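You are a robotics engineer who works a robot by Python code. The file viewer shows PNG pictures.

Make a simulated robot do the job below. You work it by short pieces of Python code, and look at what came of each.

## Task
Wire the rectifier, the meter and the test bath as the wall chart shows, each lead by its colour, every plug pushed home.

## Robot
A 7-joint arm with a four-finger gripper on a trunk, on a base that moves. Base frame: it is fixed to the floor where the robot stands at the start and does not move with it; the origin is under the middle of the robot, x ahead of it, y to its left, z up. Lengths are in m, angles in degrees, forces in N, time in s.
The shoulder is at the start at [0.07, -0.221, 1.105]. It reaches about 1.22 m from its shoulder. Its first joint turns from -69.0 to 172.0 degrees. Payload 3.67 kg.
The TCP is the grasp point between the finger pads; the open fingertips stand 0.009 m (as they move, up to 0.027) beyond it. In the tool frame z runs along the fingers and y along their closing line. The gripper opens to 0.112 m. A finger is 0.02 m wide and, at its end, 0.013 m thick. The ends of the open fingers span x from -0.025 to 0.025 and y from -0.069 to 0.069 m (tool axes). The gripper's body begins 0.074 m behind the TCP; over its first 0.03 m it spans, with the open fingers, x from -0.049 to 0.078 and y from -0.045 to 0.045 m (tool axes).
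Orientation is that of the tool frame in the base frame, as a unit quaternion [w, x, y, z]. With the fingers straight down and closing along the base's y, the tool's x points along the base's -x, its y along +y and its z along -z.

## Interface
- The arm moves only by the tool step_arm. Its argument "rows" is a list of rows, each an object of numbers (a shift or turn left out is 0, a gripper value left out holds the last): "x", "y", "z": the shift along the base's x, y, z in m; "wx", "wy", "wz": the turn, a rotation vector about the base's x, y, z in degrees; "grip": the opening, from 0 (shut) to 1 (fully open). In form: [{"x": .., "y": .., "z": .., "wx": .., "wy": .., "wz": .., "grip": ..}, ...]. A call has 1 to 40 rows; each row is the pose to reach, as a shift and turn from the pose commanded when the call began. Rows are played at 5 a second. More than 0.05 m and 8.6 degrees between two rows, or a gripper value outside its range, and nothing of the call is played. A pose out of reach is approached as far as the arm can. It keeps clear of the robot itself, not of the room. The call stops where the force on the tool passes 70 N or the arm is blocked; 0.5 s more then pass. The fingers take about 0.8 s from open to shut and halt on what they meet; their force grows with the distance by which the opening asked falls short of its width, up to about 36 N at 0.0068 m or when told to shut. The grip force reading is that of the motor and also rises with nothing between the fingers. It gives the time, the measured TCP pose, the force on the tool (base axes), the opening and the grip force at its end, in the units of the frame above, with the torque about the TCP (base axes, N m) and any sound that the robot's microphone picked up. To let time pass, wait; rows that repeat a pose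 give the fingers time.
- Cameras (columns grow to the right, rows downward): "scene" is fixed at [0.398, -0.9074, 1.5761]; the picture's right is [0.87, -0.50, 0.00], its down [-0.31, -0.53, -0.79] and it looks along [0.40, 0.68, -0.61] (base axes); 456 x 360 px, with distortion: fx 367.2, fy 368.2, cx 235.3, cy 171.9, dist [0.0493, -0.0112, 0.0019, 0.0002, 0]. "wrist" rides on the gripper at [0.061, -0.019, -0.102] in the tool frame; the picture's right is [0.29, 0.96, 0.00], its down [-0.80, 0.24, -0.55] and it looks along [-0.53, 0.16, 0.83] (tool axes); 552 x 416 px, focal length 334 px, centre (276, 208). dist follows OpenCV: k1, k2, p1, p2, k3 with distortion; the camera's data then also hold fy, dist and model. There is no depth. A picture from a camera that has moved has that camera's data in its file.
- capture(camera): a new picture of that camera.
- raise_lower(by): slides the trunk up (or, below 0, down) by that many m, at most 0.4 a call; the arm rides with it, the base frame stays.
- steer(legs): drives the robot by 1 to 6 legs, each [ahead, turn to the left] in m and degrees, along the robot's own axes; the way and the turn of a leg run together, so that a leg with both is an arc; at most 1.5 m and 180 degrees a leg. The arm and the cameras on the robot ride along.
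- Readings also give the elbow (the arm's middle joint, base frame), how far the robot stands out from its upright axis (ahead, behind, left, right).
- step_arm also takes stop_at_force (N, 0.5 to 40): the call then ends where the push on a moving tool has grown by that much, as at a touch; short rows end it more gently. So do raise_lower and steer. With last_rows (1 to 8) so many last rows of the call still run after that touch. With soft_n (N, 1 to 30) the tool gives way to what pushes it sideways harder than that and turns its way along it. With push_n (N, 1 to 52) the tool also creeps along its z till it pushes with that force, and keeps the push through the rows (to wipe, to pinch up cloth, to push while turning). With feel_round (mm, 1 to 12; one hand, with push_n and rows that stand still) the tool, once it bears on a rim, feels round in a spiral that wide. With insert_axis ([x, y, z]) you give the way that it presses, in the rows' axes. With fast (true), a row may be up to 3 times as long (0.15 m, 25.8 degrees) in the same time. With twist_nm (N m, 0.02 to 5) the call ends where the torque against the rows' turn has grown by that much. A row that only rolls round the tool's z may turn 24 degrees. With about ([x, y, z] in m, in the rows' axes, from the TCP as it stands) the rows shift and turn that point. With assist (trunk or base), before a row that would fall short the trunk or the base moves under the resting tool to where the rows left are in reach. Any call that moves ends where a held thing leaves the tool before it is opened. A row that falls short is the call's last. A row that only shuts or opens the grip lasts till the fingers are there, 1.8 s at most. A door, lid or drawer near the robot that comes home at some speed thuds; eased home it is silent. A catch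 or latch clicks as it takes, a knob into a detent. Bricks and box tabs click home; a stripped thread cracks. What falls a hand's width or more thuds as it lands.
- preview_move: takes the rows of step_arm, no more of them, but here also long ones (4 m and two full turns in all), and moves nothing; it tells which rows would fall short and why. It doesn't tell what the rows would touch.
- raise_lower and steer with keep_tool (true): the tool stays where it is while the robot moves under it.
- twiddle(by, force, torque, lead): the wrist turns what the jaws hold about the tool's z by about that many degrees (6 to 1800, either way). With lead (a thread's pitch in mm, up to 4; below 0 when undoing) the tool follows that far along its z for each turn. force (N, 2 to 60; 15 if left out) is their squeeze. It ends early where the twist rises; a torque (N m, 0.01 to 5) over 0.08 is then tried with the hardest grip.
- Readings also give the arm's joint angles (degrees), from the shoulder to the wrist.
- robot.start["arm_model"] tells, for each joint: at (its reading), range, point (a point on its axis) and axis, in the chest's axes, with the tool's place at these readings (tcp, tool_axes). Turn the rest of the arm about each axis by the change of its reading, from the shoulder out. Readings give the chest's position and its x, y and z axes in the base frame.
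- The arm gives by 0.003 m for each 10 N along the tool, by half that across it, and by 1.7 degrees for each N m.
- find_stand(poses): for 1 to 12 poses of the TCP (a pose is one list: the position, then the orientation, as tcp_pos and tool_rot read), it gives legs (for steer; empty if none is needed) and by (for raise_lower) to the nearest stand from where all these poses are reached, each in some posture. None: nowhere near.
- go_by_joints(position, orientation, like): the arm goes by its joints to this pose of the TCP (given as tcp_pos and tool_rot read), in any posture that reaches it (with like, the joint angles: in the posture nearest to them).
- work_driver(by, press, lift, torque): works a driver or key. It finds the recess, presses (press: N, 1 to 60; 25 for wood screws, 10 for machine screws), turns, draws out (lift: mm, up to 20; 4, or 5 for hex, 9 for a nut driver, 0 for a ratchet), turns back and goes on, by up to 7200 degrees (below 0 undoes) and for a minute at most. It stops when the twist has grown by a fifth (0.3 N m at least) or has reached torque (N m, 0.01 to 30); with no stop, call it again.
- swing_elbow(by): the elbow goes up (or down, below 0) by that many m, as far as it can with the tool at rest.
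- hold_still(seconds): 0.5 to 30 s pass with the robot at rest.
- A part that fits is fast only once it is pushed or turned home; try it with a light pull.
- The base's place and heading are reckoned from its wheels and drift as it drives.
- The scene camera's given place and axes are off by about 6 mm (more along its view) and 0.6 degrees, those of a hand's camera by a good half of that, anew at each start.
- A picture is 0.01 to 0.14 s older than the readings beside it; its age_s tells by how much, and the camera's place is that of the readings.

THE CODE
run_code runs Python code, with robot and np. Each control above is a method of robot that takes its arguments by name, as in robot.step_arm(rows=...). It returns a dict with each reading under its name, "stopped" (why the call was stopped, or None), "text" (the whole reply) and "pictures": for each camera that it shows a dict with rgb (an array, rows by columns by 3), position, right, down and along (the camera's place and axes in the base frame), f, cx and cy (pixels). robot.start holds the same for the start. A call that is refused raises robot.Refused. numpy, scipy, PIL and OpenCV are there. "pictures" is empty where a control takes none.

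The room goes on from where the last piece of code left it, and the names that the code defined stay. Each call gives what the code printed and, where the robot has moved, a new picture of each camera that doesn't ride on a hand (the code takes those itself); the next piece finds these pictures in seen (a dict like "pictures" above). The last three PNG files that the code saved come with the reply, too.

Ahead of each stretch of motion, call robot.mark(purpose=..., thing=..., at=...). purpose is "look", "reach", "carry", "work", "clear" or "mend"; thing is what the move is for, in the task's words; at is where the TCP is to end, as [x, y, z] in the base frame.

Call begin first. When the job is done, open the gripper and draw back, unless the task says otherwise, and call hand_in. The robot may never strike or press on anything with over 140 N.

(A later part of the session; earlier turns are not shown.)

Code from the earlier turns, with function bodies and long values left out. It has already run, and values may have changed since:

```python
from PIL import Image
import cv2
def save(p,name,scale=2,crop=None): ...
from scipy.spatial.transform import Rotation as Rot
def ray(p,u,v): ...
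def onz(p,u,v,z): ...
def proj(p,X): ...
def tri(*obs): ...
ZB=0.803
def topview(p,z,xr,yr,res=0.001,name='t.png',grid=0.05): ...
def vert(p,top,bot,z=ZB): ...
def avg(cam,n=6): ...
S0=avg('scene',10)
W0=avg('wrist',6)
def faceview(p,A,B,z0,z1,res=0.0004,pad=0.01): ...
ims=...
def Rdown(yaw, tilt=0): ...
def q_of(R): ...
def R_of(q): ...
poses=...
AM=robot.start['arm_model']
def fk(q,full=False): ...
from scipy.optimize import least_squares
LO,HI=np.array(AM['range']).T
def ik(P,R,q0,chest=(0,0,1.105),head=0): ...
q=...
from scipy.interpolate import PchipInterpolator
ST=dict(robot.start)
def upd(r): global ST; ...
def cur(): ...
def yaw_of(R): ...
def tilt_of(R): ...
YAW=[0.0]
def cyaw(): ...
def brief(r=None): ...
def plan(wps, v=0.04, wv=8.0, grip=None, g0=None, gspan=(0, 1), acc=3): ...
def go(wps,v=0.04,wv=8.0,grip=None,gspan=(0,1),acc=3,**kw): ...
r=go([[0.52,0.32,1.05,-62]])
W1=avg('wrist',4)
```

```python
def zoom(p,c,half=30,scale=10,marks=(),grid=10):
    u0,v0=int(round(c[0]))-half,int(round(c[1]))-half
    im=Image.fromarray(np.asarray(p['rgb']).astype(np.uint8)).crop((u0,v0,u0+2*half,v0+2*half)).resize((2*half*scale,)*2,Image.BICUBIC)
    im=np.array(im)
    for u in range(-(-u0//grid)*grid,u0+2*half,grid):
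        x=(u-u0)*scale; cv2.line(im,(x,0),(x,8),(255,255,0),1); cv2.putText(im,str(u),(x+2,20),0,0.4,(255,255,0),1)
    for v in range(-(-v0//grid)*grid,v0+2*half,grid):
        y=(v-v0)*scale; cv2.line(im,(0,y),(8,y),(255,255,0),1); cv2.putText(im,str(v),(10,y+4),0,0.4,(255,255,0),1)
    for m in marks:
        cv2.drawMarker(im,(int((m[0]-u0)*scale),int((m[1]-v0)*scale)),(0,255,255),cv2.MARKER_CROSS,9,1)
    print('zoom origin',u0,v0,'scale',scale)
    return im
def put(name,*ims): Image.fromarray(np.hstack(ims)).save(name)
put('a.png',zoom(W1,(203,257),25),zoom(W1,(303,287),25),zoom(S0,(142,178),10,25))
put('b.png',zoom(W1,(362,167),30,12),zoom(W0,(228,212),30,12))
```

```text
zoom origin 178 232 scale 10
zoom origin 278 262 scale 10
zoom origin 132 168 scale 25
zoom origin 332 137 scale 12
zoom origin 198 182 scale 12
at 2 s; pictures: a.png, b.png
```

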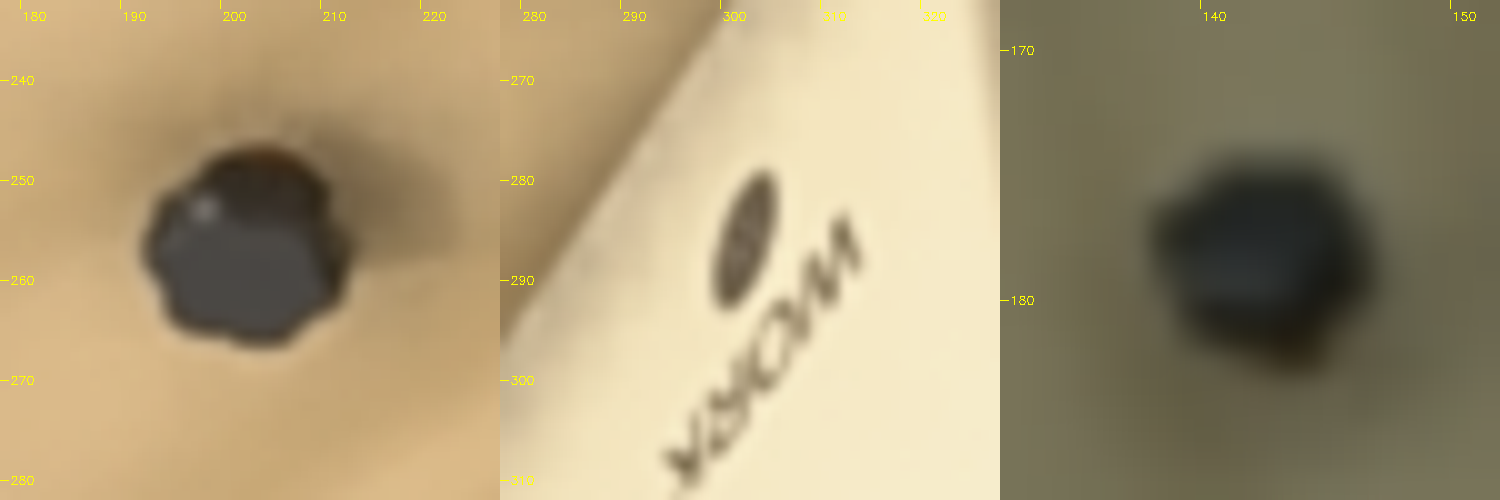

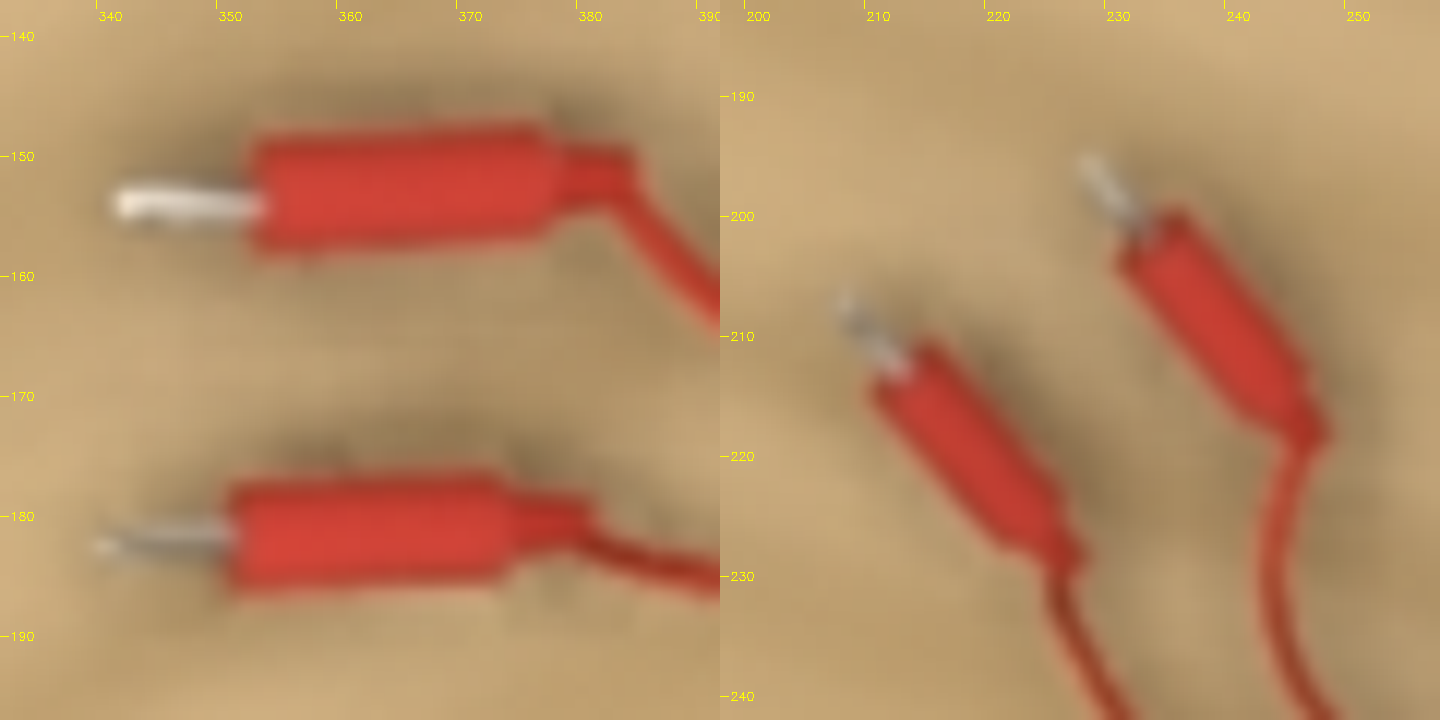

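```python
for n,a,b in [('Atip',(341.3,154),(228,195)),('Afront',(353.2,153.3),(233.6,201.7)),('Atail',(385,151.7),(247.6,219)),('Btip',(339.7,182.5),(207.7,206.7)),('Bfront',(351.1,182),(213.2,212.5)),('Btail',(381.5,180.2),(227,229.3))]:
    print(n,tri((W1,*a),(W0,*b)))
print('knob top',tri((W1,201.5,259.3),(S0,141.8,177.8)))
print('WORK',tri((W1,302.6,286),(S0,70+760/8,40+862/8)))
robot.mark(purpose='reach',thing='red lead, first plug',at=[0.657,0.333,0.83])
r=go([[0.657,0.333,0.89,-132]],grip=0.25)
W2=avg('wrist',4); save(W2,'a.png',2.5); S2=avg('scene',4); save(S2,'b.png',6,(60,0,220,160))
```

```text
Atip (array([0.6481, 0.3003, 0.7807]), [0.0014, 0.0014])
Afront (array([0.6579, 0.3109, 0.7801]), [0.0015, 0.0015])
Atail (array([0.6839, 0.3392, 0.7793]), [0.0017, 0.0017])
Btip (array([0.6743, 0.2751, 0.786 ]), [0.0016, 0.0016])
Bfront (array([0.6863, 0.2848, 0.7812]), [0.002, 0.002])
Btail (array([0.7148, 0.3126, 0.7773]), [0.0014, 0.0014])
knob top (array([0.6131, 0.0724, 0.8122]), [0.0064, 0.0064])
WORK (array([0.7272, 0.1545, 0.8434]), [0.0029, 0.0029])
t 5.2 pos [0.6573 0.3331 0.8891] yaw -131.6 tilt 0.2 F [-0.2, -0.4, 0.1] M [-0.02, 0.0, 0.02] w 0.0278 ff 0.0 stop None q [116.2, -11.7, 59.7, 80.8, 125.2, 63.2, 28.2]
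at 5 s; pictures: scene, a.png, b.png
```

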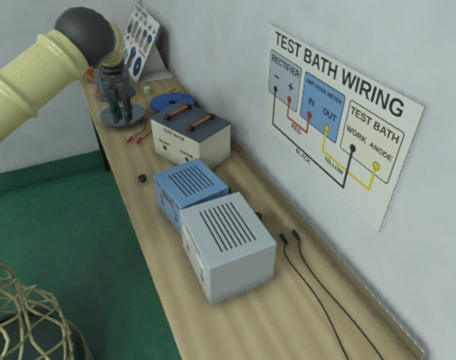

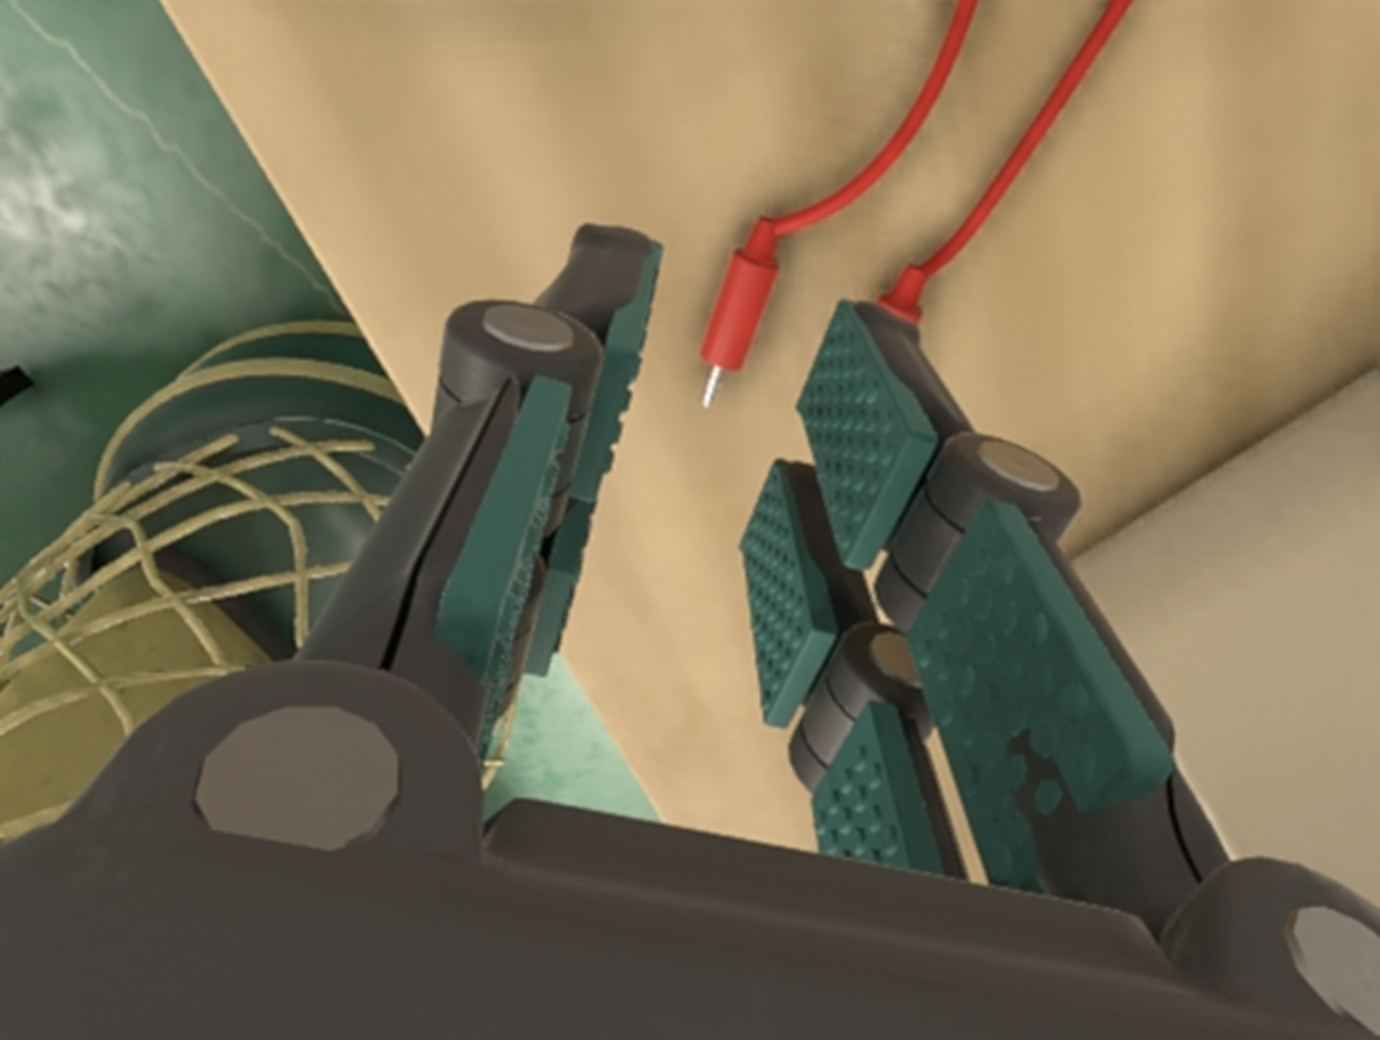

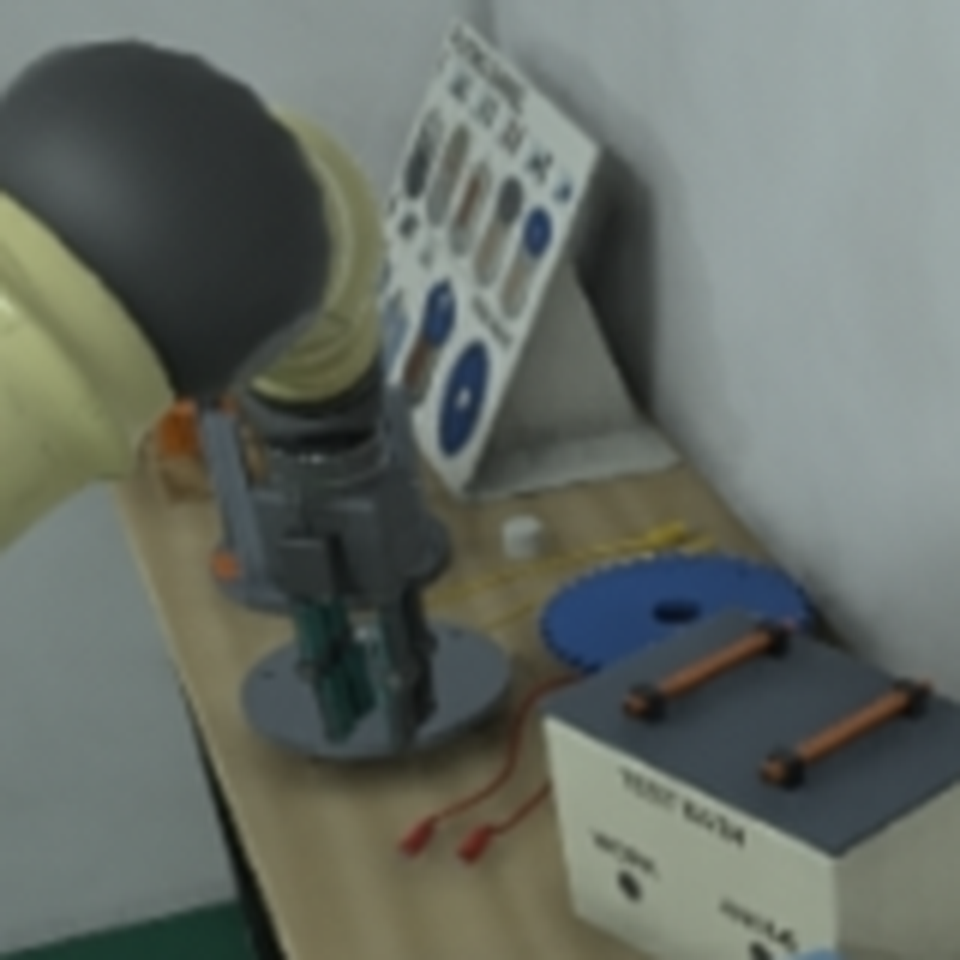

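```python
put('a.png',zoom(W2,(295,125),45,9),zoom(W2,(320,170),54,int(7.5))[:0] if 0 else zoom(W2,(350,135),45,9))
put('b.png',zoom(W2,(305,200),30,9),zoom(W1,(405,245),30,9),zoom(W1,(438,190),30,9))
put('c.png',zoom(W1,(125,103),40,9),zoom(W1,(125,180),40,9))
```

```text
zoom origin 250 80 scale 9
zoom origin 305 90 scale 9
zoom origin 275 170 scale 9
zoom origin 375 215 scale 9
zoom origin 408 160 scale 9
zoom origin 85 63 scale 9
zoom origin 85 140 scale 9
at 5 s; pictures: a.png, b.png, c.png
```

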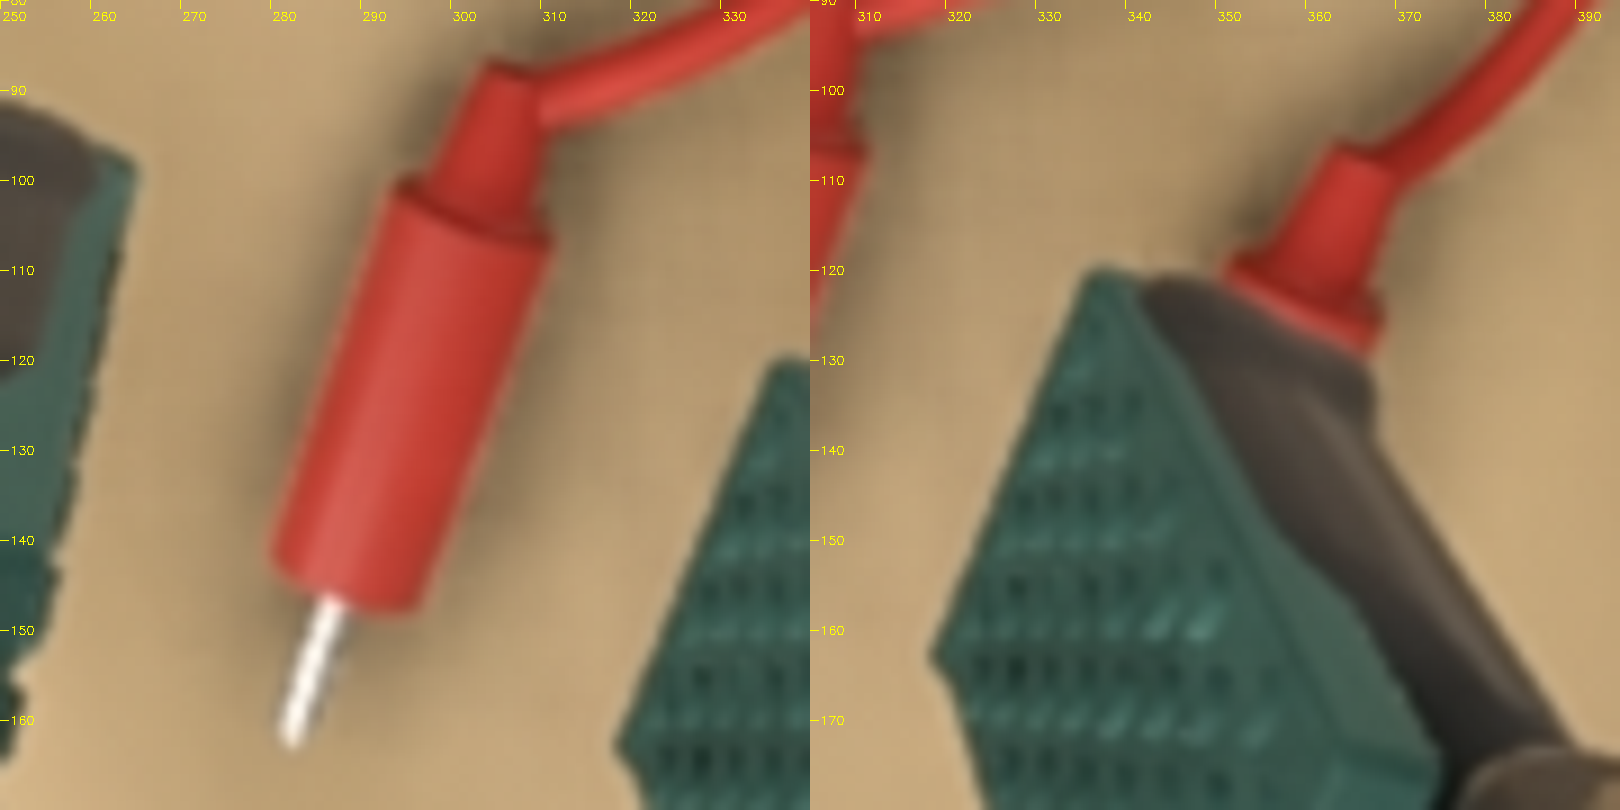

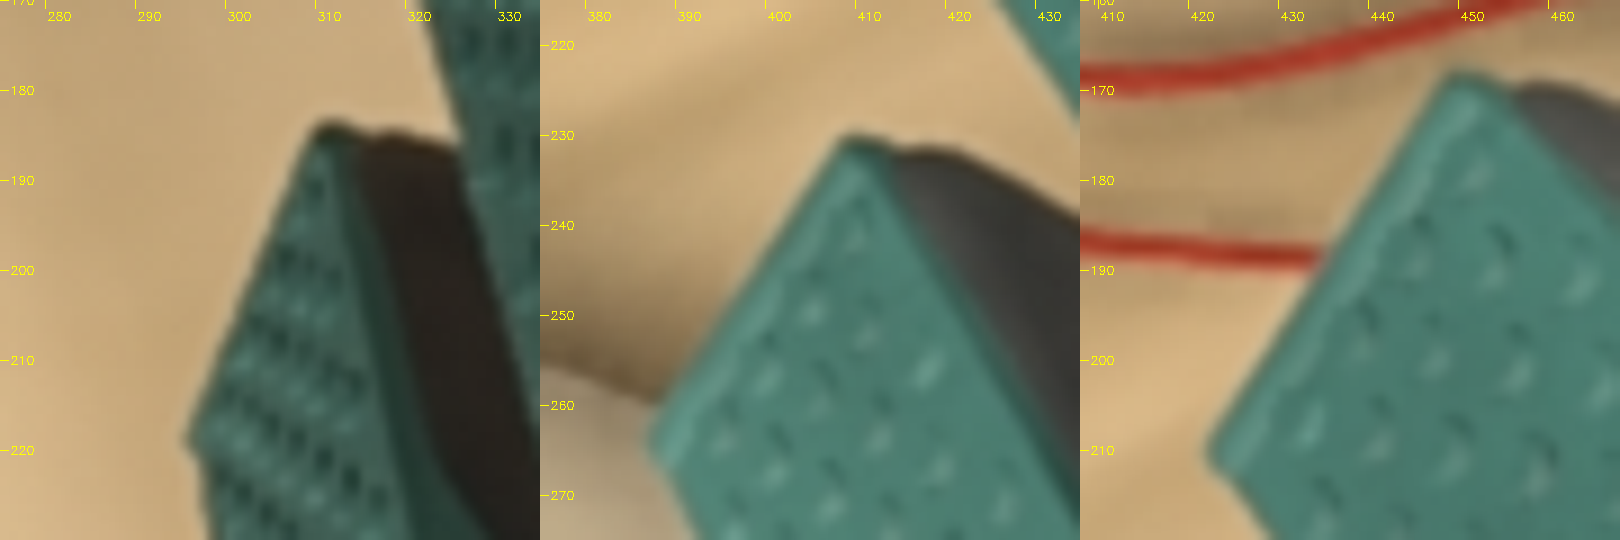

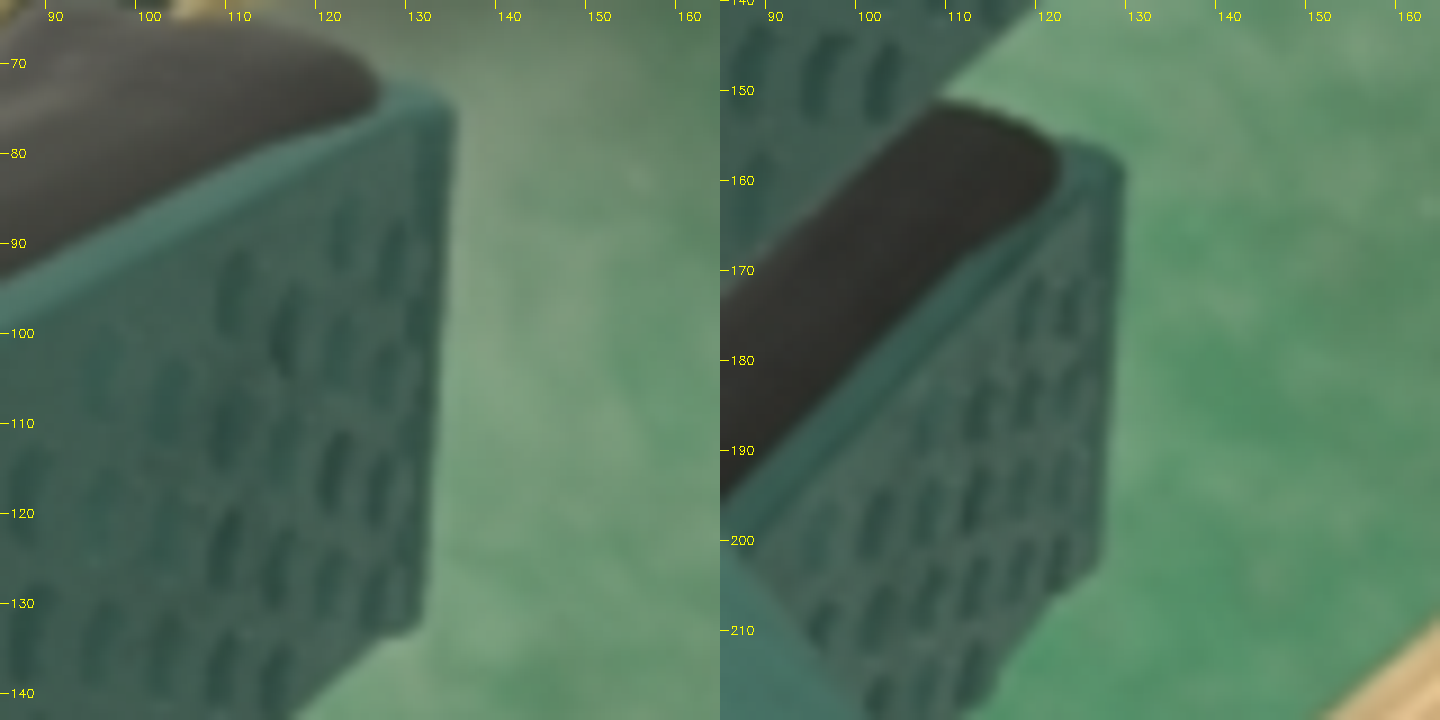

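```python
def camR(p): return Rot.from_matrix(np.array([p['right'],p['down'],p['along']]).T)
tp=[(W0,[0.4374,0.3148,1.107],[0,0.001,1,0]),(W1,[0.5184,0.3196,1.0502],[0.0,0.517,0.856,0.001]),(W2,ST['tcp_pos'],ST['tool_rot'])]
ts=[R_of(q).inv().apply(p['position']-np.array(P)) for p,P,q in tp]; Rs=[R_of(q).inv()*camR(p) for p,P,q in tp]
print(ts,[r.as_rotvec(degrees=True) for r in Rs])
TC=np.mean(ts,0); RC=Rot.concatenate(Rs).mean()
def mkcam(pos,R,base):
    M=R.as_matrix(); p=dict(base); p.update(position=np.array(pos),right=M[:,0],down=M[:,1],along=M[:,2]); return p
TOOLCAM=mkcam(TC,RC,W0)
def fix(p,d):
    R=camR(p); return mkcam(p['position']+R.apply(d[:3]),R*Rot.from_rotvec(d[3:6]),p)
def toolpose(p):
    R=camR(p)*RC.inv(); return p['position']-R.apply(TC),R
OBS=[]
def ob(p,sig=0.6,**k):
    for n,uv in k.items(): OBS.append((p,n,np.array(uv,float),sig))
ob(W0,Atip=(228,195),Afront=(233.6,201.7),Atail=(247.6,219),Btip=(207.7,206.7),Bfront=(213.2,212.5),Btail=(227,229.3))
ob(W1,Atip=(341.3,154),Afront=(353.2,153.3),Atail=(385,151.7),Btip=(339.7,182.5),Bfront=(351.1,182),Btail=(381.5,180.2),WORK=(302.6,286))
ob(W2,Atip=(282.7,162.8),Afront=(288,145.2),Atail=(306.8,88.2),Btail=(366.9,107.2))
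ob(W0,dot=(190+527/5,180+327/5),bathc=(155,218.3)); ob(W1,dot=(1151/2.5,291/2.5),bathc=(803/2.5,589/2.5))
ob(S0,0.8,WORK=(70+760/8,40+862/8),dot=(70+456/8,40+651/8),bathc=(70+687/8,40+899/8),dot2=(70+279/8,40+579/8),dot3=(70+529/8,40+524/8),dtop=(70+406/8,40+522/8),white=(70+616/8,40+378/8))
ob(W0,dot2=(190+952/5,180+275/5),dot3=(190+755/5,180+555/5),dtop=(190+763/5,180+478/5),white=(190+1031/5,180+803/5))
FOBS=[((0.025,1,0),(448.8,167.2)),((0.005,1,0),(421.5,210.5)),((-0.005,1,0),(409,229.5)),((-0.025,1,0),(386.3,264.3)),
((0.025,-1,0),(136,74)),((0.005,-1,0),(132,133)),((-0.005,-1,0),(130.2,157.5)),((-0.025,-1,0),(127.2,203)),
((0.025,1,1),(335.7,119.3)),((0.005,1,1),(317.8,163)),((-0.005,1,1),(310,183)),((-0.025,1,1),(295.2,219)),((0.025,-1,1),(265.6,98))]
def BA(verbose=True):
    global DW,DS,PT,FP
    names=sorted({o[1] for o in OBS if sum(1 for q in OBS if q[1]==o[1])>1})
    X0=[tri(*[(p,*uv) for p,n,uv,s in OBS if n==nm])[0] for nm in names]
    pics={id(o[0]):o[0] for o in OBS}; used=[o for o in OBS if o[1] in names]
    def f(x):
        dw,ds,fp=x[:6],x[6:12],x[12:16]; P=dict(zip(names,x[16:].reshape(-1,3)))
        C={k:fix(p,ds if 'dist' in p else dw) for k,p in pics.items()}
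        r=[(proj(C[id(p)],P[n])-uv)/s for p,n,uv,s in used]
        tc=fix(TOOLCAM,dw)
        r+=[(proj(tc,[a,b*fp[2*c],fp[2*c+1]])-uv)/1.0 for (a,b,c),uv in FOBS]
        r+=[dw[:3]/0.003,dw[3:]/np.radians(.35),ds[:3]/0.007,ds[3:]/np.radians(.6),(fp-[0.056,0.009,0.014,0.026])/[.002,.001,.002,.0015]]
        return np.concatenate(r)
    s=least_squares(f,np.r_[np.zeros(12),0.056,0.009,0.014,0.026,np.ravel(X0)],x_scale=0.001,loss='soft_l1')
    DW,DS,FP=s.x[:6],s.x[6:12],s.x[12:16]; PT=dict(zip(names,s.x[16:].reshape(-1,3)))
    sd=np.sqrt(np.diag(np.linalg.inv(s.jac.T@s.jac)))
    print('DW',DW[:3],np.degrees(DW[3:]),'sd',sd[:3],np.degrees(sd[3:6]));print('DS',DS[:3],np.degrees(DS[3:]),'FP',FP,'rms',np.sqrt(np.mean(s.fun**2)))
    if verbose:
        for i,n in enumerate(names): print(n,PT[n],sd[16+3*i:19+3*i],[tuple((s.fun[2*k:2*k+2]*o[3]).round(1).tolist()) for k,o in enumerate(used) if o[1]==n])
        print('fingers',s.fun[2*len(used):2*len(used)+2*len(FOBS)].round(1))
BA()
def C(p): return fix(p,DS if 'dist' in p else DW)
```

```text
[array([ 0.0618, -0.0194, -0.1018]), array([ 0.0607, -0.0188, -0.1039]), array([ 0.0622, -0.0175, -0.1035])] [array([-28.8282, -21.496 ,  70.9174]), array([-28.8962, -21.4981,  70.8864]), array([-29.0615, -21.4083,  70.989 ])]
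DW [-0.0023  0.0004  0.0016] [ 0.1559 -0.1379 -0.0966] sd [0.0003 0.0006 0.0011] [0.1155 0.0832 0.1101]
DS [0.0033 0.0013 0.0011] [-0.5486  0.8166 -0.0667] FP [0.0562 0.0087 0.0143 0.0264] rms 0.37787339757811256
Afront [0.6531 0.3085 0.7856] [0.0004 0.0005 0.0017] [(0.1, 0.2), (-0.2, -0.1), (0.1, 0.0)]
Atail [0.678  0.3368 0.7851] [0.0004 0.0005 0.0018] [(0.5, 0.2), (-0.0, -0.8), (0.3, 0.2)]
Atip [0.6445 0.2978 0.7845] [0.0004 0.0005 0.0016] [(0.0, 0.0), (-0.0, -0.0), (0.0, 0.0)]
Bfront [0.6832 0.2822 0.7835] [0.0037 0.0012 0.0064] [(-0.3, 0.3), (-0.0, -0.3)]
Btail [0.7075 0.3105 0.7845] [0.0005 0.0007 0.002 ] [(0.5, 0.2), (-0.3, -0.3), (0.2, 0.1)]
Btip [0.6711 0.2727 0.7886] [0.0032 0.0012 0.0056] [(-0.1, 0.1), (-0.0, -0.1)]
WORK [0.7417 0.1409 0.826 ] [0.0031 0.0027 0.0042] [(0.0, 0.0), (-0.1, 0.1)]
bathc [0.7244 0.1967 0.7785] [0.0029 0.0017 0.0046] [(-0.0, 0.3), (-0.2, -0.2), (0.3, -0.1)]
dot [0.6897 0.4169 0.8069] [0.0037 0.0013 0.0059] [(-0.2, -0.0), (0.1, -0.1), (-0.1, -0.0)]
dot2 [0.6341 0.5353 0.8048] [0.0051 0.0049 0.0084] [(-0.0, 0.0), (-0.0, 0.0)]
dot3 [0.7639 0.5249 0.8062] [0.0064 0.0041 0.0073] [(-0.1, 0.3), (0.0, 0.1)]
dtop [0.6959 0.4924 0.8439] [0.0057 0.0037 0.007 ] [(0.2, -0.4), (-0.0, -0.1)]
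white [0.8726 0.6912 0.7966] [0.009  0.0075 0.0082] [(-0.1, 0.2), (0.0, 0.0)]
fingers [ 0.4  0.5 -0.6  0.4 -0.6  0.5 -0.3 -0.2 -0.2 -0.1 -0.1 -0.7  0.   0.2  0.1 -0.7  0.3 -0.1  0.   0.5 -0.3  0.3 -0.  -0.2  0.3 -0.3]
at 5 s; pictures: none, as the robot has not moved
```

```python
ZB=0.7795
S=C(S0)
print('rect',vert(S,(630/3,808/3),(637/3,914/3),ZB), vert(S,(828/3,732/3),(820/3,835/3),ZB))
print('bath',vert(S,(453/3,358/3),(467/3,457/3),ZB), vert(S,(692/3,368/3),(691/3,466/3),ZB))
print('meter',vert(S,(461/3,526/3),(475/3,615/3),ZB))
put('a.png',zoom(S0,(165,198),28,14),zoom(S0,(198,262),28,14))
put('b.png',zoom(S2,(116,88),40,14))
print(onz(S,850/3,716/3,ZB+.006),onz(S,888/3,704/3,ZB+.006),tri((C(W1),201.5,259.3),(S,141.8,177.8)))
```

```text
rect (array([ 0.6126, -0.4603,  0.7795]), array([ 0.6114, -0.4598,  0.9138])) (array([ 0.7807, -0.4738,  0.7795]), array([ 0.7783, -0.4718,  0.9097]))
bath (array([0.7221, 0.1958, 0.7795]), array([0.7235, 0.1954, 0.9193])) (array([0.9526, 0.0413, 0.7795]), array([0.9535, 0.0408, 0.9182]))
meter (array([ 0.6269, -0.0743,  0.7795]), array([ 0.6274, -0.0744,  0.8978]))
zoom origin 137 170 scale 14
zoom origin 170 234 scale 14
zoom origin 76 48 scale 14
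[ 0.878  -0.3847  0.7855] [ 0.9181 -0.3908  0.7855] (array([0.6231, 0.0571, 0.7972]), [0.0004, 0.0004])
at 5 s; pictures: a.png, b.png
```

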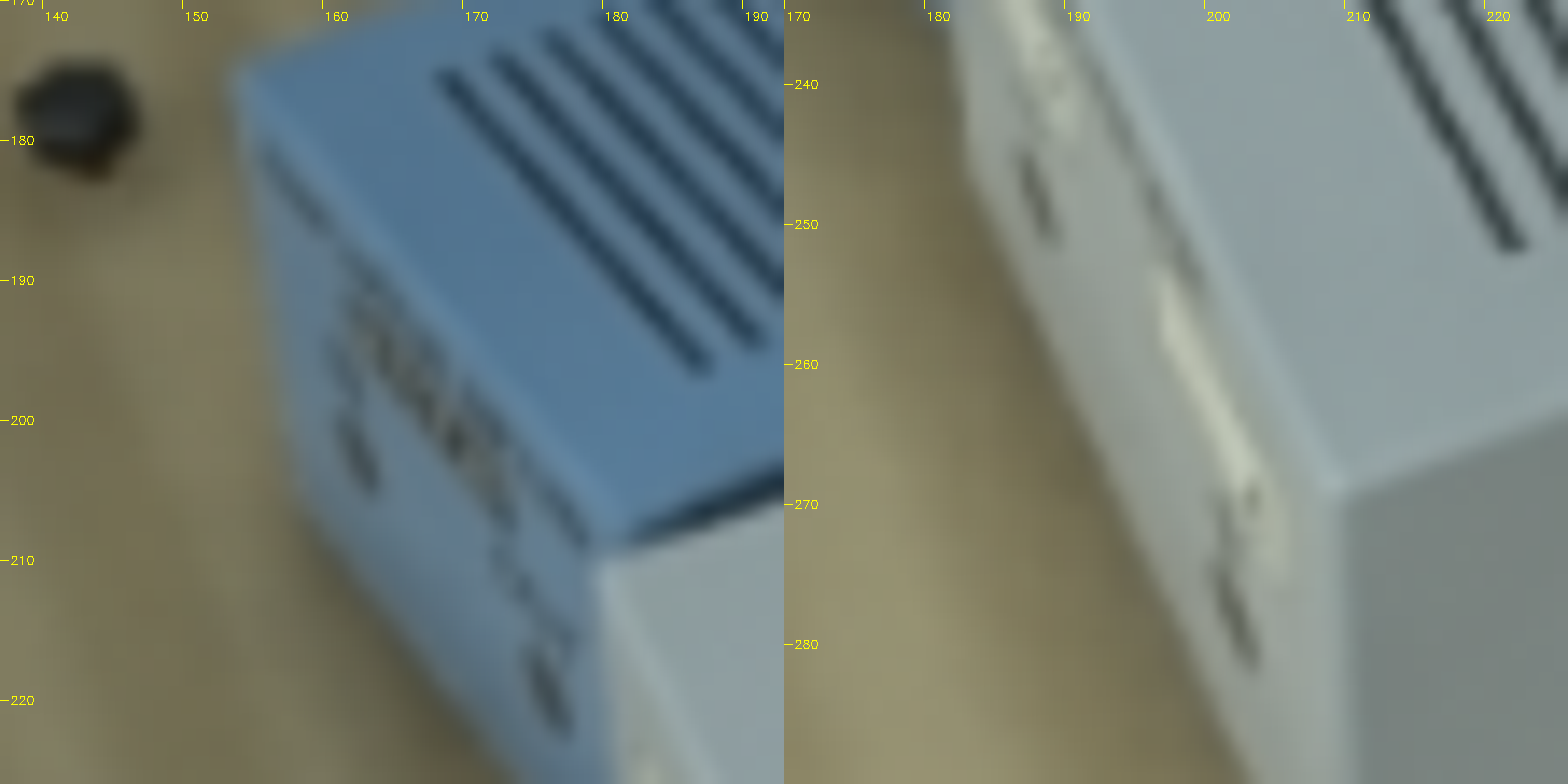

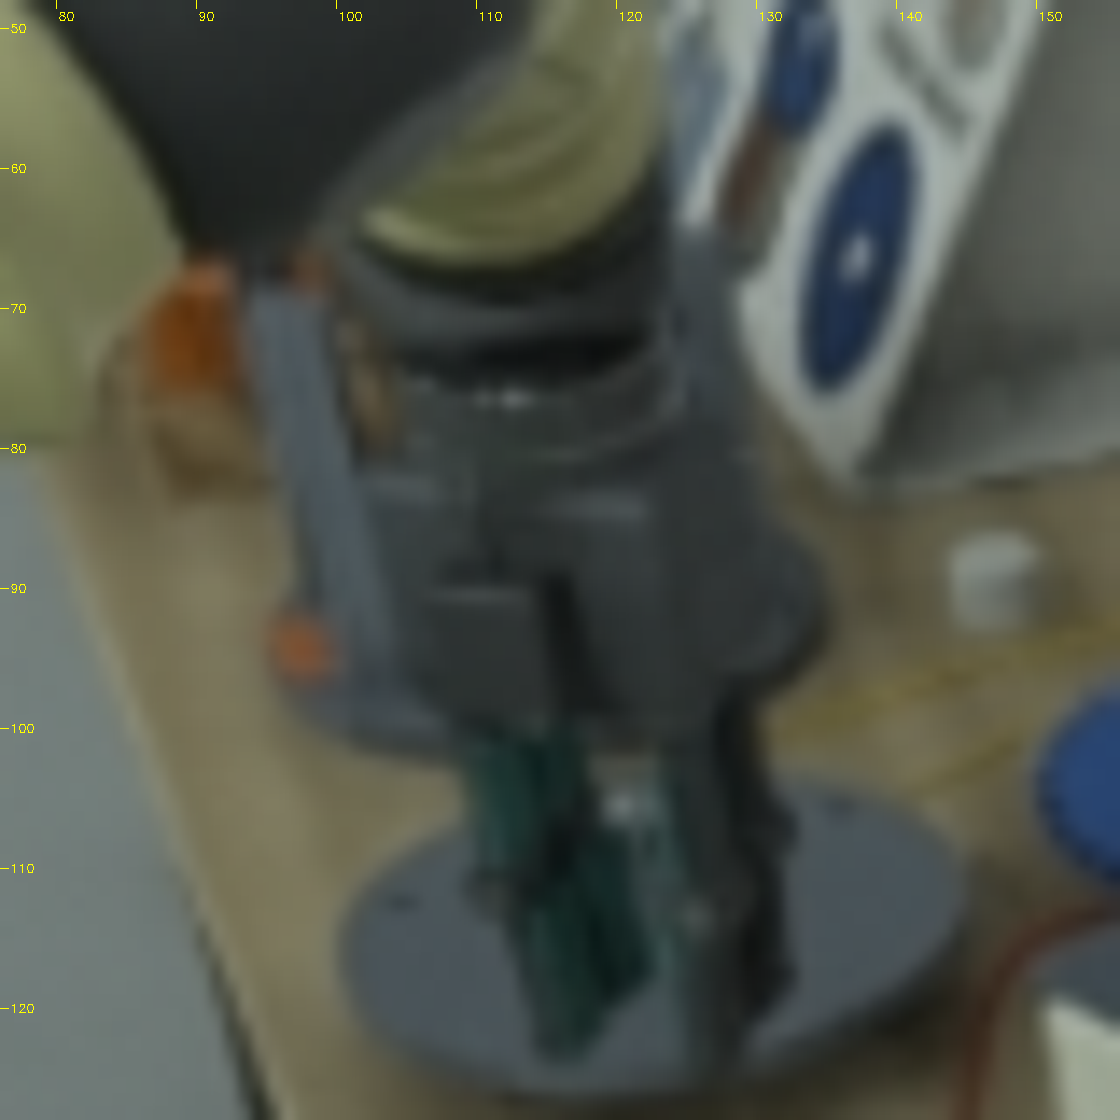

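```python
def onplane(p,u,v,P,n):
    o,d=ray(p,u,v); return o+d*((np.array(P)-o)@n)/(d@n)
P,R=cur(); M=R.as_matrix()
for uv in [(106,90.5),(114,90.5),(107.5,99.5),(116,99.8)]:
    print(R.inv().apply(onplane(C(S2),*uv,P-0.049*M[:,0],M[:,0])-P))
# box fits from the scene picture
def fitbox(tops,bots,x0):
    def corners(x):
        cx,cy,a,w,d,h=x; e=np.array([np.cos(a),np.sin(a),0]); l=np.array([-np.sin(a),np.cos(a),0]); c=np.array([cx,cy,ZB])
        B=[c+l*w/2,c+l*w/2+e*d,c-l*w/2+e*d,c-l*w/2]; return B,[b+[0,0,h] for b in B]
    def f(x):
        B,T=corners(x); return np.concatenate([proj(S,T[i])-uv for i,uv in tops.items()]+[proj(S,B[i])-uv for i,uv in bots.items()])
    s=least_squares(f,x0); return s.x,s.fun
BX={}
for n,t,b,x0,socks in [('rect',{0:(179.5,210),1:(239.5,191.5),2:(276.2,244),3:(209.8,269.5)},{0:(183,246),3:(212.2,304.8),2:(273.3,278.3)},[.62,-.36,0,.2,.16,.13],[(188.1,248.1),(202,278.2)]),
 ('meter',{0:(153.5,175),1:(198.5,157.8),2:(229,187.2),3:(180.5,209)},{0:(158,205.5)},[.63,-.15,0,.17,.15,.12],[(162.5,202.6),(176.1,219.4)]),
 ('bath',{0:(150.6,119),1:(183.5,101.4),2:(230.8,122.7),3:(199.2,143)},{0:(155.8,152.4),2:(230.3,155.4)},[.76,.09,.35,.23,.16,.14],[(165,147.75),(186.9,159.3)])]:
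    x,e=fitbox(t,b,x0); BX[n]=x; print(n,x,np.degrees(x[2]),e.round(1))
    for uv in socks: print('   ',onplane(S,*uv,[x[0],x[1],0],np.array([np.cos(x[2]),np.sin(x[2]),0])))
```

```text
[-0.049  -0.0106 -0.117 ]
[-0.049   0.0187 -0.1202]
[-0.049  -0.0127 -0.0833]
[-0.049   0.0188 -0.0858]
rect [ 0.6193 -0.3606 -0.0842  0.1994  0.1688  0.1342] -4.824457622501752 [ 0.   0.5 -0.6  0.1  0.8 -0.6  0.1  0.   0.5 -0.5 -0.6  0.1 -0.4  0.4]
    [ 0.624  -0.3048  0.8156]
    [ 0.6158 -0.4019  0.8094]
meter [ 0.6314 -0.16    0.069   0.1683  0.1519  0.121 ] 3.956256016686269 [-0.3  0.1  0.1 -0.  -0.1  0.2  0.1 -0.2  0.1 -0. ]
    [ 0.6285 -0.1178  0.8242]
    [ 0.6345 -0.2047  0.8279]
bath [0.7628 0.0895 0.3608 0.2288 0.1602 0.1407] 20.67265165840889 [-0.   0.  -0.1  0.8  0.  -0.3 -0.2 -0.4 -0.1 -0.2  0.5  0.2]
    [0.7426 0.143  0.8247]
    [0.7809 0.0415 0.8247]
at 5 s; pictures: none, as the robot has not moved
```

```python
def dirv(yaw): return np.array([np.cos(np.radians(yaw)),np.sin(np.radians(yaw)),0])
def foot(p,cands,z=None,half=0.06,name='a.png',res=0.00013):
    z=z or ZB+0.005; c=np.mean([k[0] for k in cands],0)
    xr=(c[0]-half,c[0]+half); yr=(c[1]-half,c[1]+half)
    im=topview(p,z,xr,yr,res,name,0.01)
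    for (P,yaw,w),col in zip(cands,[(0,255,0),(0,0,255),(255,0,255)]):
        e=dirv(yaw); l=dirv(yaw+90)
        for a,b in [(0.005,0.025),(-0.025,-0.005)]:
            for s in (1,-1):
                q=[P+e*a+l*s*w/2,P+e*b+l*s*w/2,P+e*b+l*s*(w/2+.013),P+e*a+l*s*(w/2+.013)]
                cv2.polylines(im,[np.array([[(yr[1]-k[1])/res,(xr[1]-k[0])/res] for k in q],np.int32)],True,col,2)
    Image.fromarray(im).save(name)
yA=np.degrees(np.arctan2(*(PT['Atip']-PT['Atail'])[1::-1]))
Bt=np.mean([onz(C(W1),339.7,182.5,0.785),onz(C(W0),207.7,206.7,0.785)],0)
yB=np.degrees(np.arctan2(*(Bt-PT['Btail'])[1::-1])); print(yA,yB,Bt,np.linalg.norm(Bt-PT['Btail']))
print([onz(C(W2),*uv,0.785) for uv in [(282.7,162.8),(288,145.2),(302.5,103.3),(306.8,88.2),(293.7,100),(311.3,106.6)]])
GA=PT['Atip']-dirv(yA)*0.046; GB=Bt-dirv(yB)*0.046
foot(C(W2),[(GA,yA,0.022),(GB,yB,0.022)])
```

```text
-130.61555225329985 -131.74917118702305 [0.6732 0.2722 0.785 ] 0.05141407096785022
[array([0.6446, 0.298 , 0.785 ]), array([0.653 , 0.3083, 0.785 ]), array([0.6721, 0.3297, 0.785 ]), array([0.6779, 0.337 , 0.785 ]), array([0.668 , 0.3338, 0.785 ]), array([0.6763, 0.3256, 0.785 ])]
at 5 s; pictures: a.png
```

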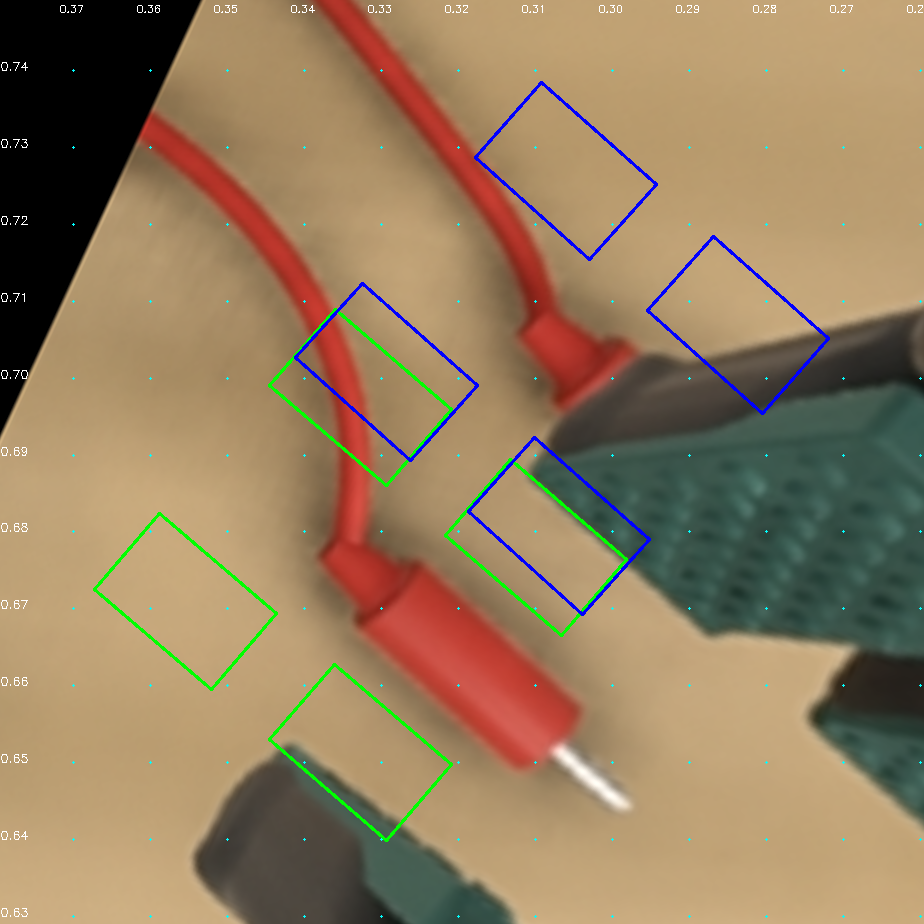

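```python
def pose2(p):
    # mean of the TCP reading and of the pose that the camera's data give
    P,R=cur(); P2,R2=toolpose(p); return (P+P2)/2, Rot.concatenate([R,R2]).mean()
LOG=[]
def shot(n=4):
    p=avg('wrist',n); P,R=cur(); p['P'],p['R']=P,R
    LOG.append((R.inv().apply(p['position']-P),(R.inv()*camR(p)).as_rotvec(degrees=True)))
    print('mount',*LOG[-1]); return p
for p,P,q in tp:
    p['P'],p['R']=np.array(P),R_of(q); LOG.append((p['R'].inv().apply(p['position']-P),(p['R'].inv()*camR(p)).as_rotvec(degrees=True)))
robot.mark(purpose='reach',thing='red lead, first plug',at=[GB[0],GB[1],0.807])
a=GB+dirv(yB)*0.007
r=go([[a[0],a[1],0.826,-131.5]],v=0.025,grip=0.022/0.112)
W3=shot(); save(W3,'b.png',2.5)
foot(C(W3),[(GB,yB,0.022),(cur()[0],cyaw(),0.022)])
```

```text
t 6.9 pos [0.7001 0.301  0.8281] yaw -131.6 tilt 0.3 F [-0.6, -0.1, -0.4] M [-0.02, 0.01, 0.0] w 0.0221 ff 0.1 stop None q [111.0, -10.2, 56.1, 78.4, 122.2, 60.7, 25.0]
mount [ 0.061  -0.0179 -0.1015] [-28.9994 -21.3852  70.9893]
at 7 s; pictures: scene, b.png, a.png
```

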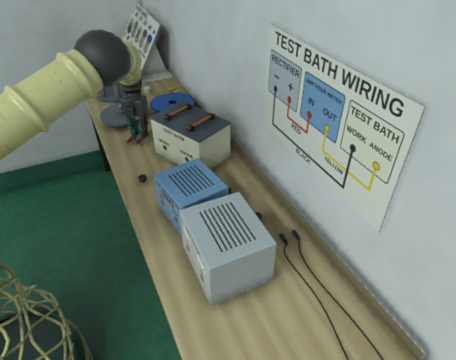

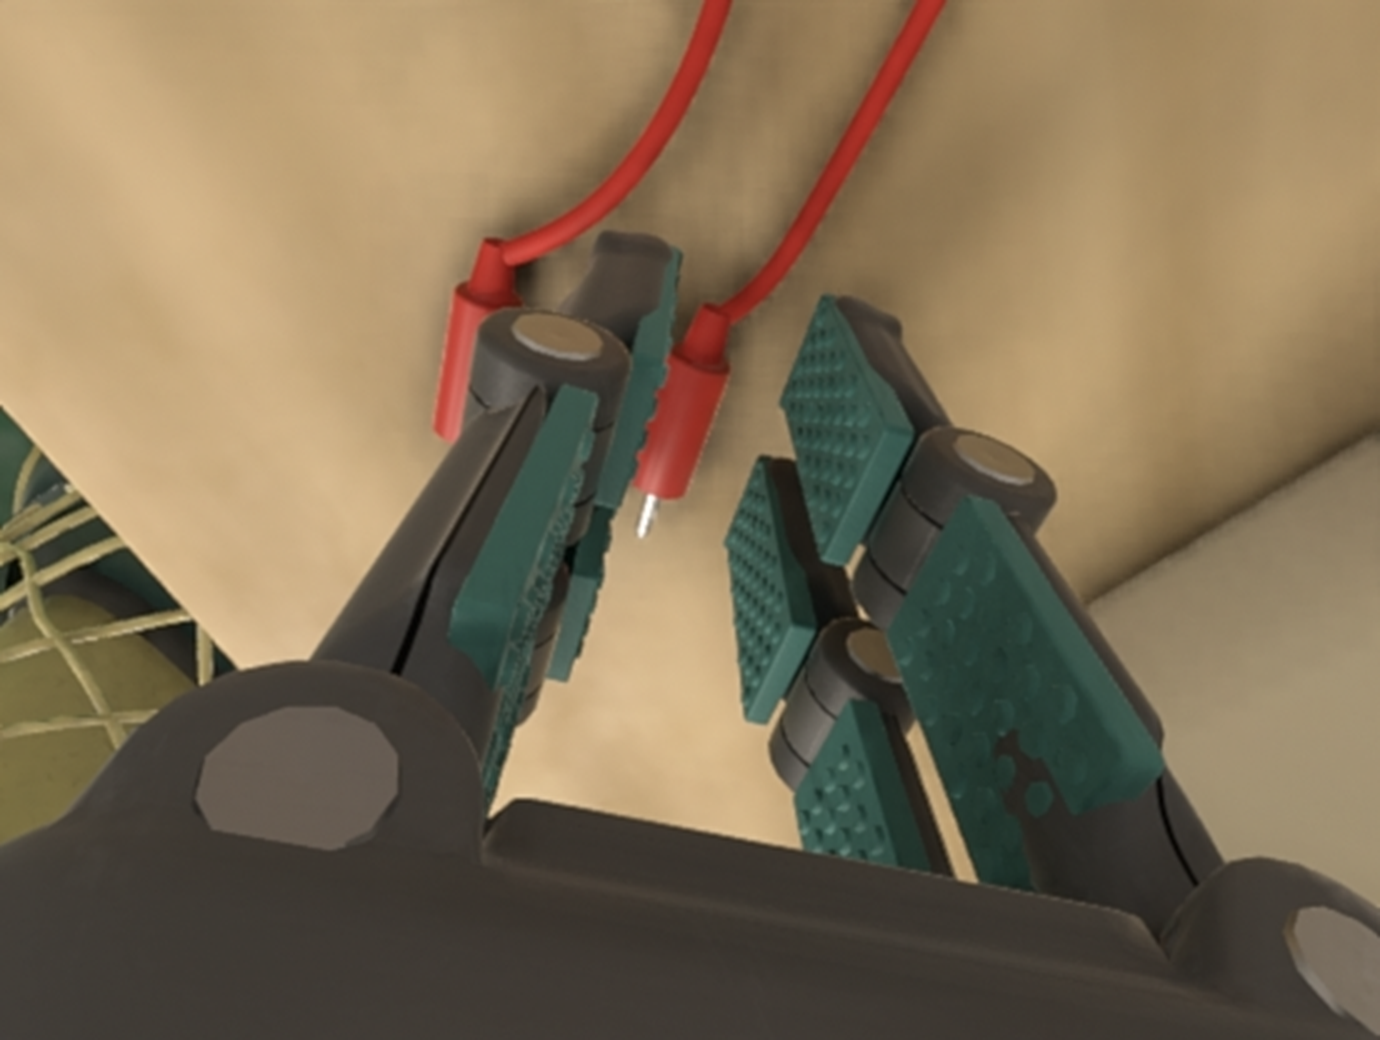

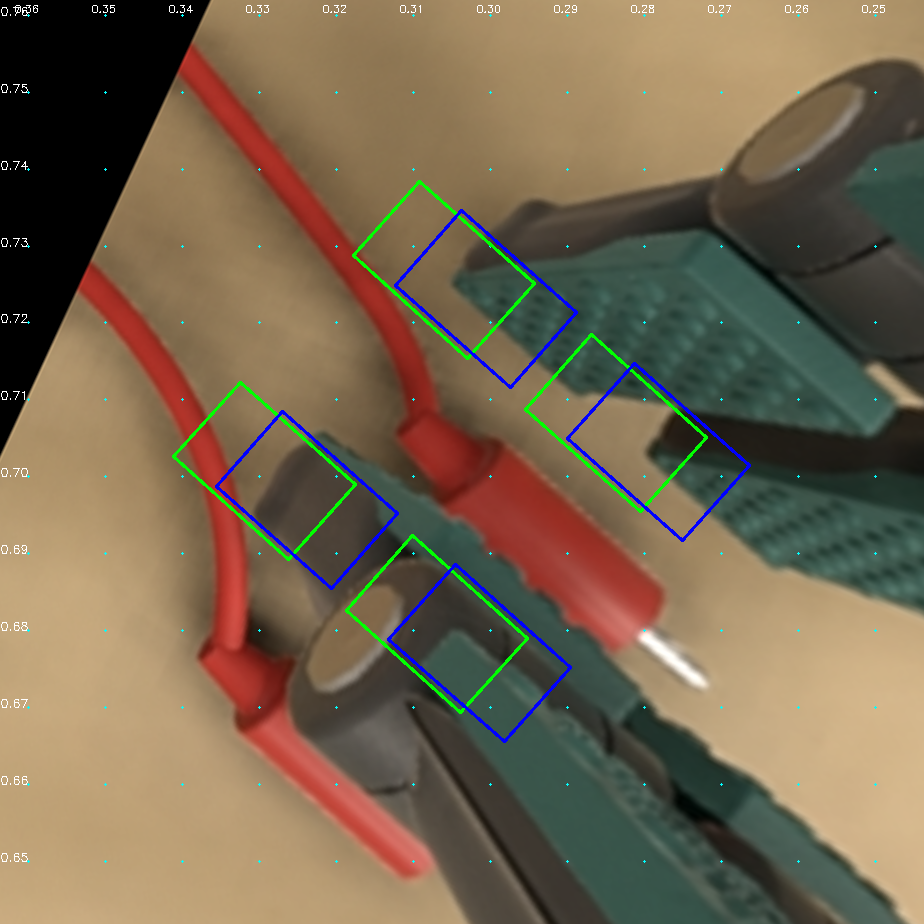

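```python
def rel(ds,grips=None,**kw):
    rows=[dict(x=float(d[0]),y=float(d[1]),z=float(d[2])) for d in ds]
    if grips is not None:
        for row,g in zip(rows,grips):
            if g is not None: row['grip']=float(g)
    r=upd(robot.step_arm(rows=rows,**kw)); brief(r)
    extra=[l for l in r['text'].split('\n') if l.split(':')[0] not in ('time_s','tcp_pos','tool_rot','force','moment','gripper_width','finger_force','joint angles','elbow','trunk travel left (down, up)','robot x, y, heading','stands out','chest position','chest axes')]
    print(extra); return r
P,_=pose2(W3); d=GB-P; d[2]=0
Z=np.array([0,0,1.])
ds=[Z*(z-P[2])+d*k for z,k in [(0.823,0),(0.818,0),(0.813,0),(0.8095,0.15),(0.808,0.7),(0.807,1),(0.806,1),(0.805,1),(0.804,1),(0.803,1),(0.802,1)]]
r=rel(ds,stop_at_force=3)
W4=shot(); save(W4,'b.png',2.5)
foot(C(W4),[(GB,yB,0.022),(pose2(W4)[0],cyaw(),0.022)])
```

```text
t 8.7 pos [0.7032 0.3063 0.8065] yaw -131.6 tilt 0.2 F [0.1, -0.8, 1.7] M [-0.01, -0.04, -0.03] w 0.0221 ff 0.0 stop stopped in row 7: the force on the tool changed by as much as was asked; the commanded pose now lies on the row's line, as far along as the tool got q [109.3, -11.0, 55.4, 77.0, 121.4, 60.1, 24.9]
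["joints allow a turn about the tool's z of: [110.0, -200.0]", "stopped in row 7: the force on the tool changed by as much as was asked; the commanded pose now lies on the row's line, as far along as the tool got"]
mount [ 0.0616 -0.0185 -0.1042] [-28.8321 -21.5196  70.9456]
at 9 s; pictures: scene, b.png, a.png
```

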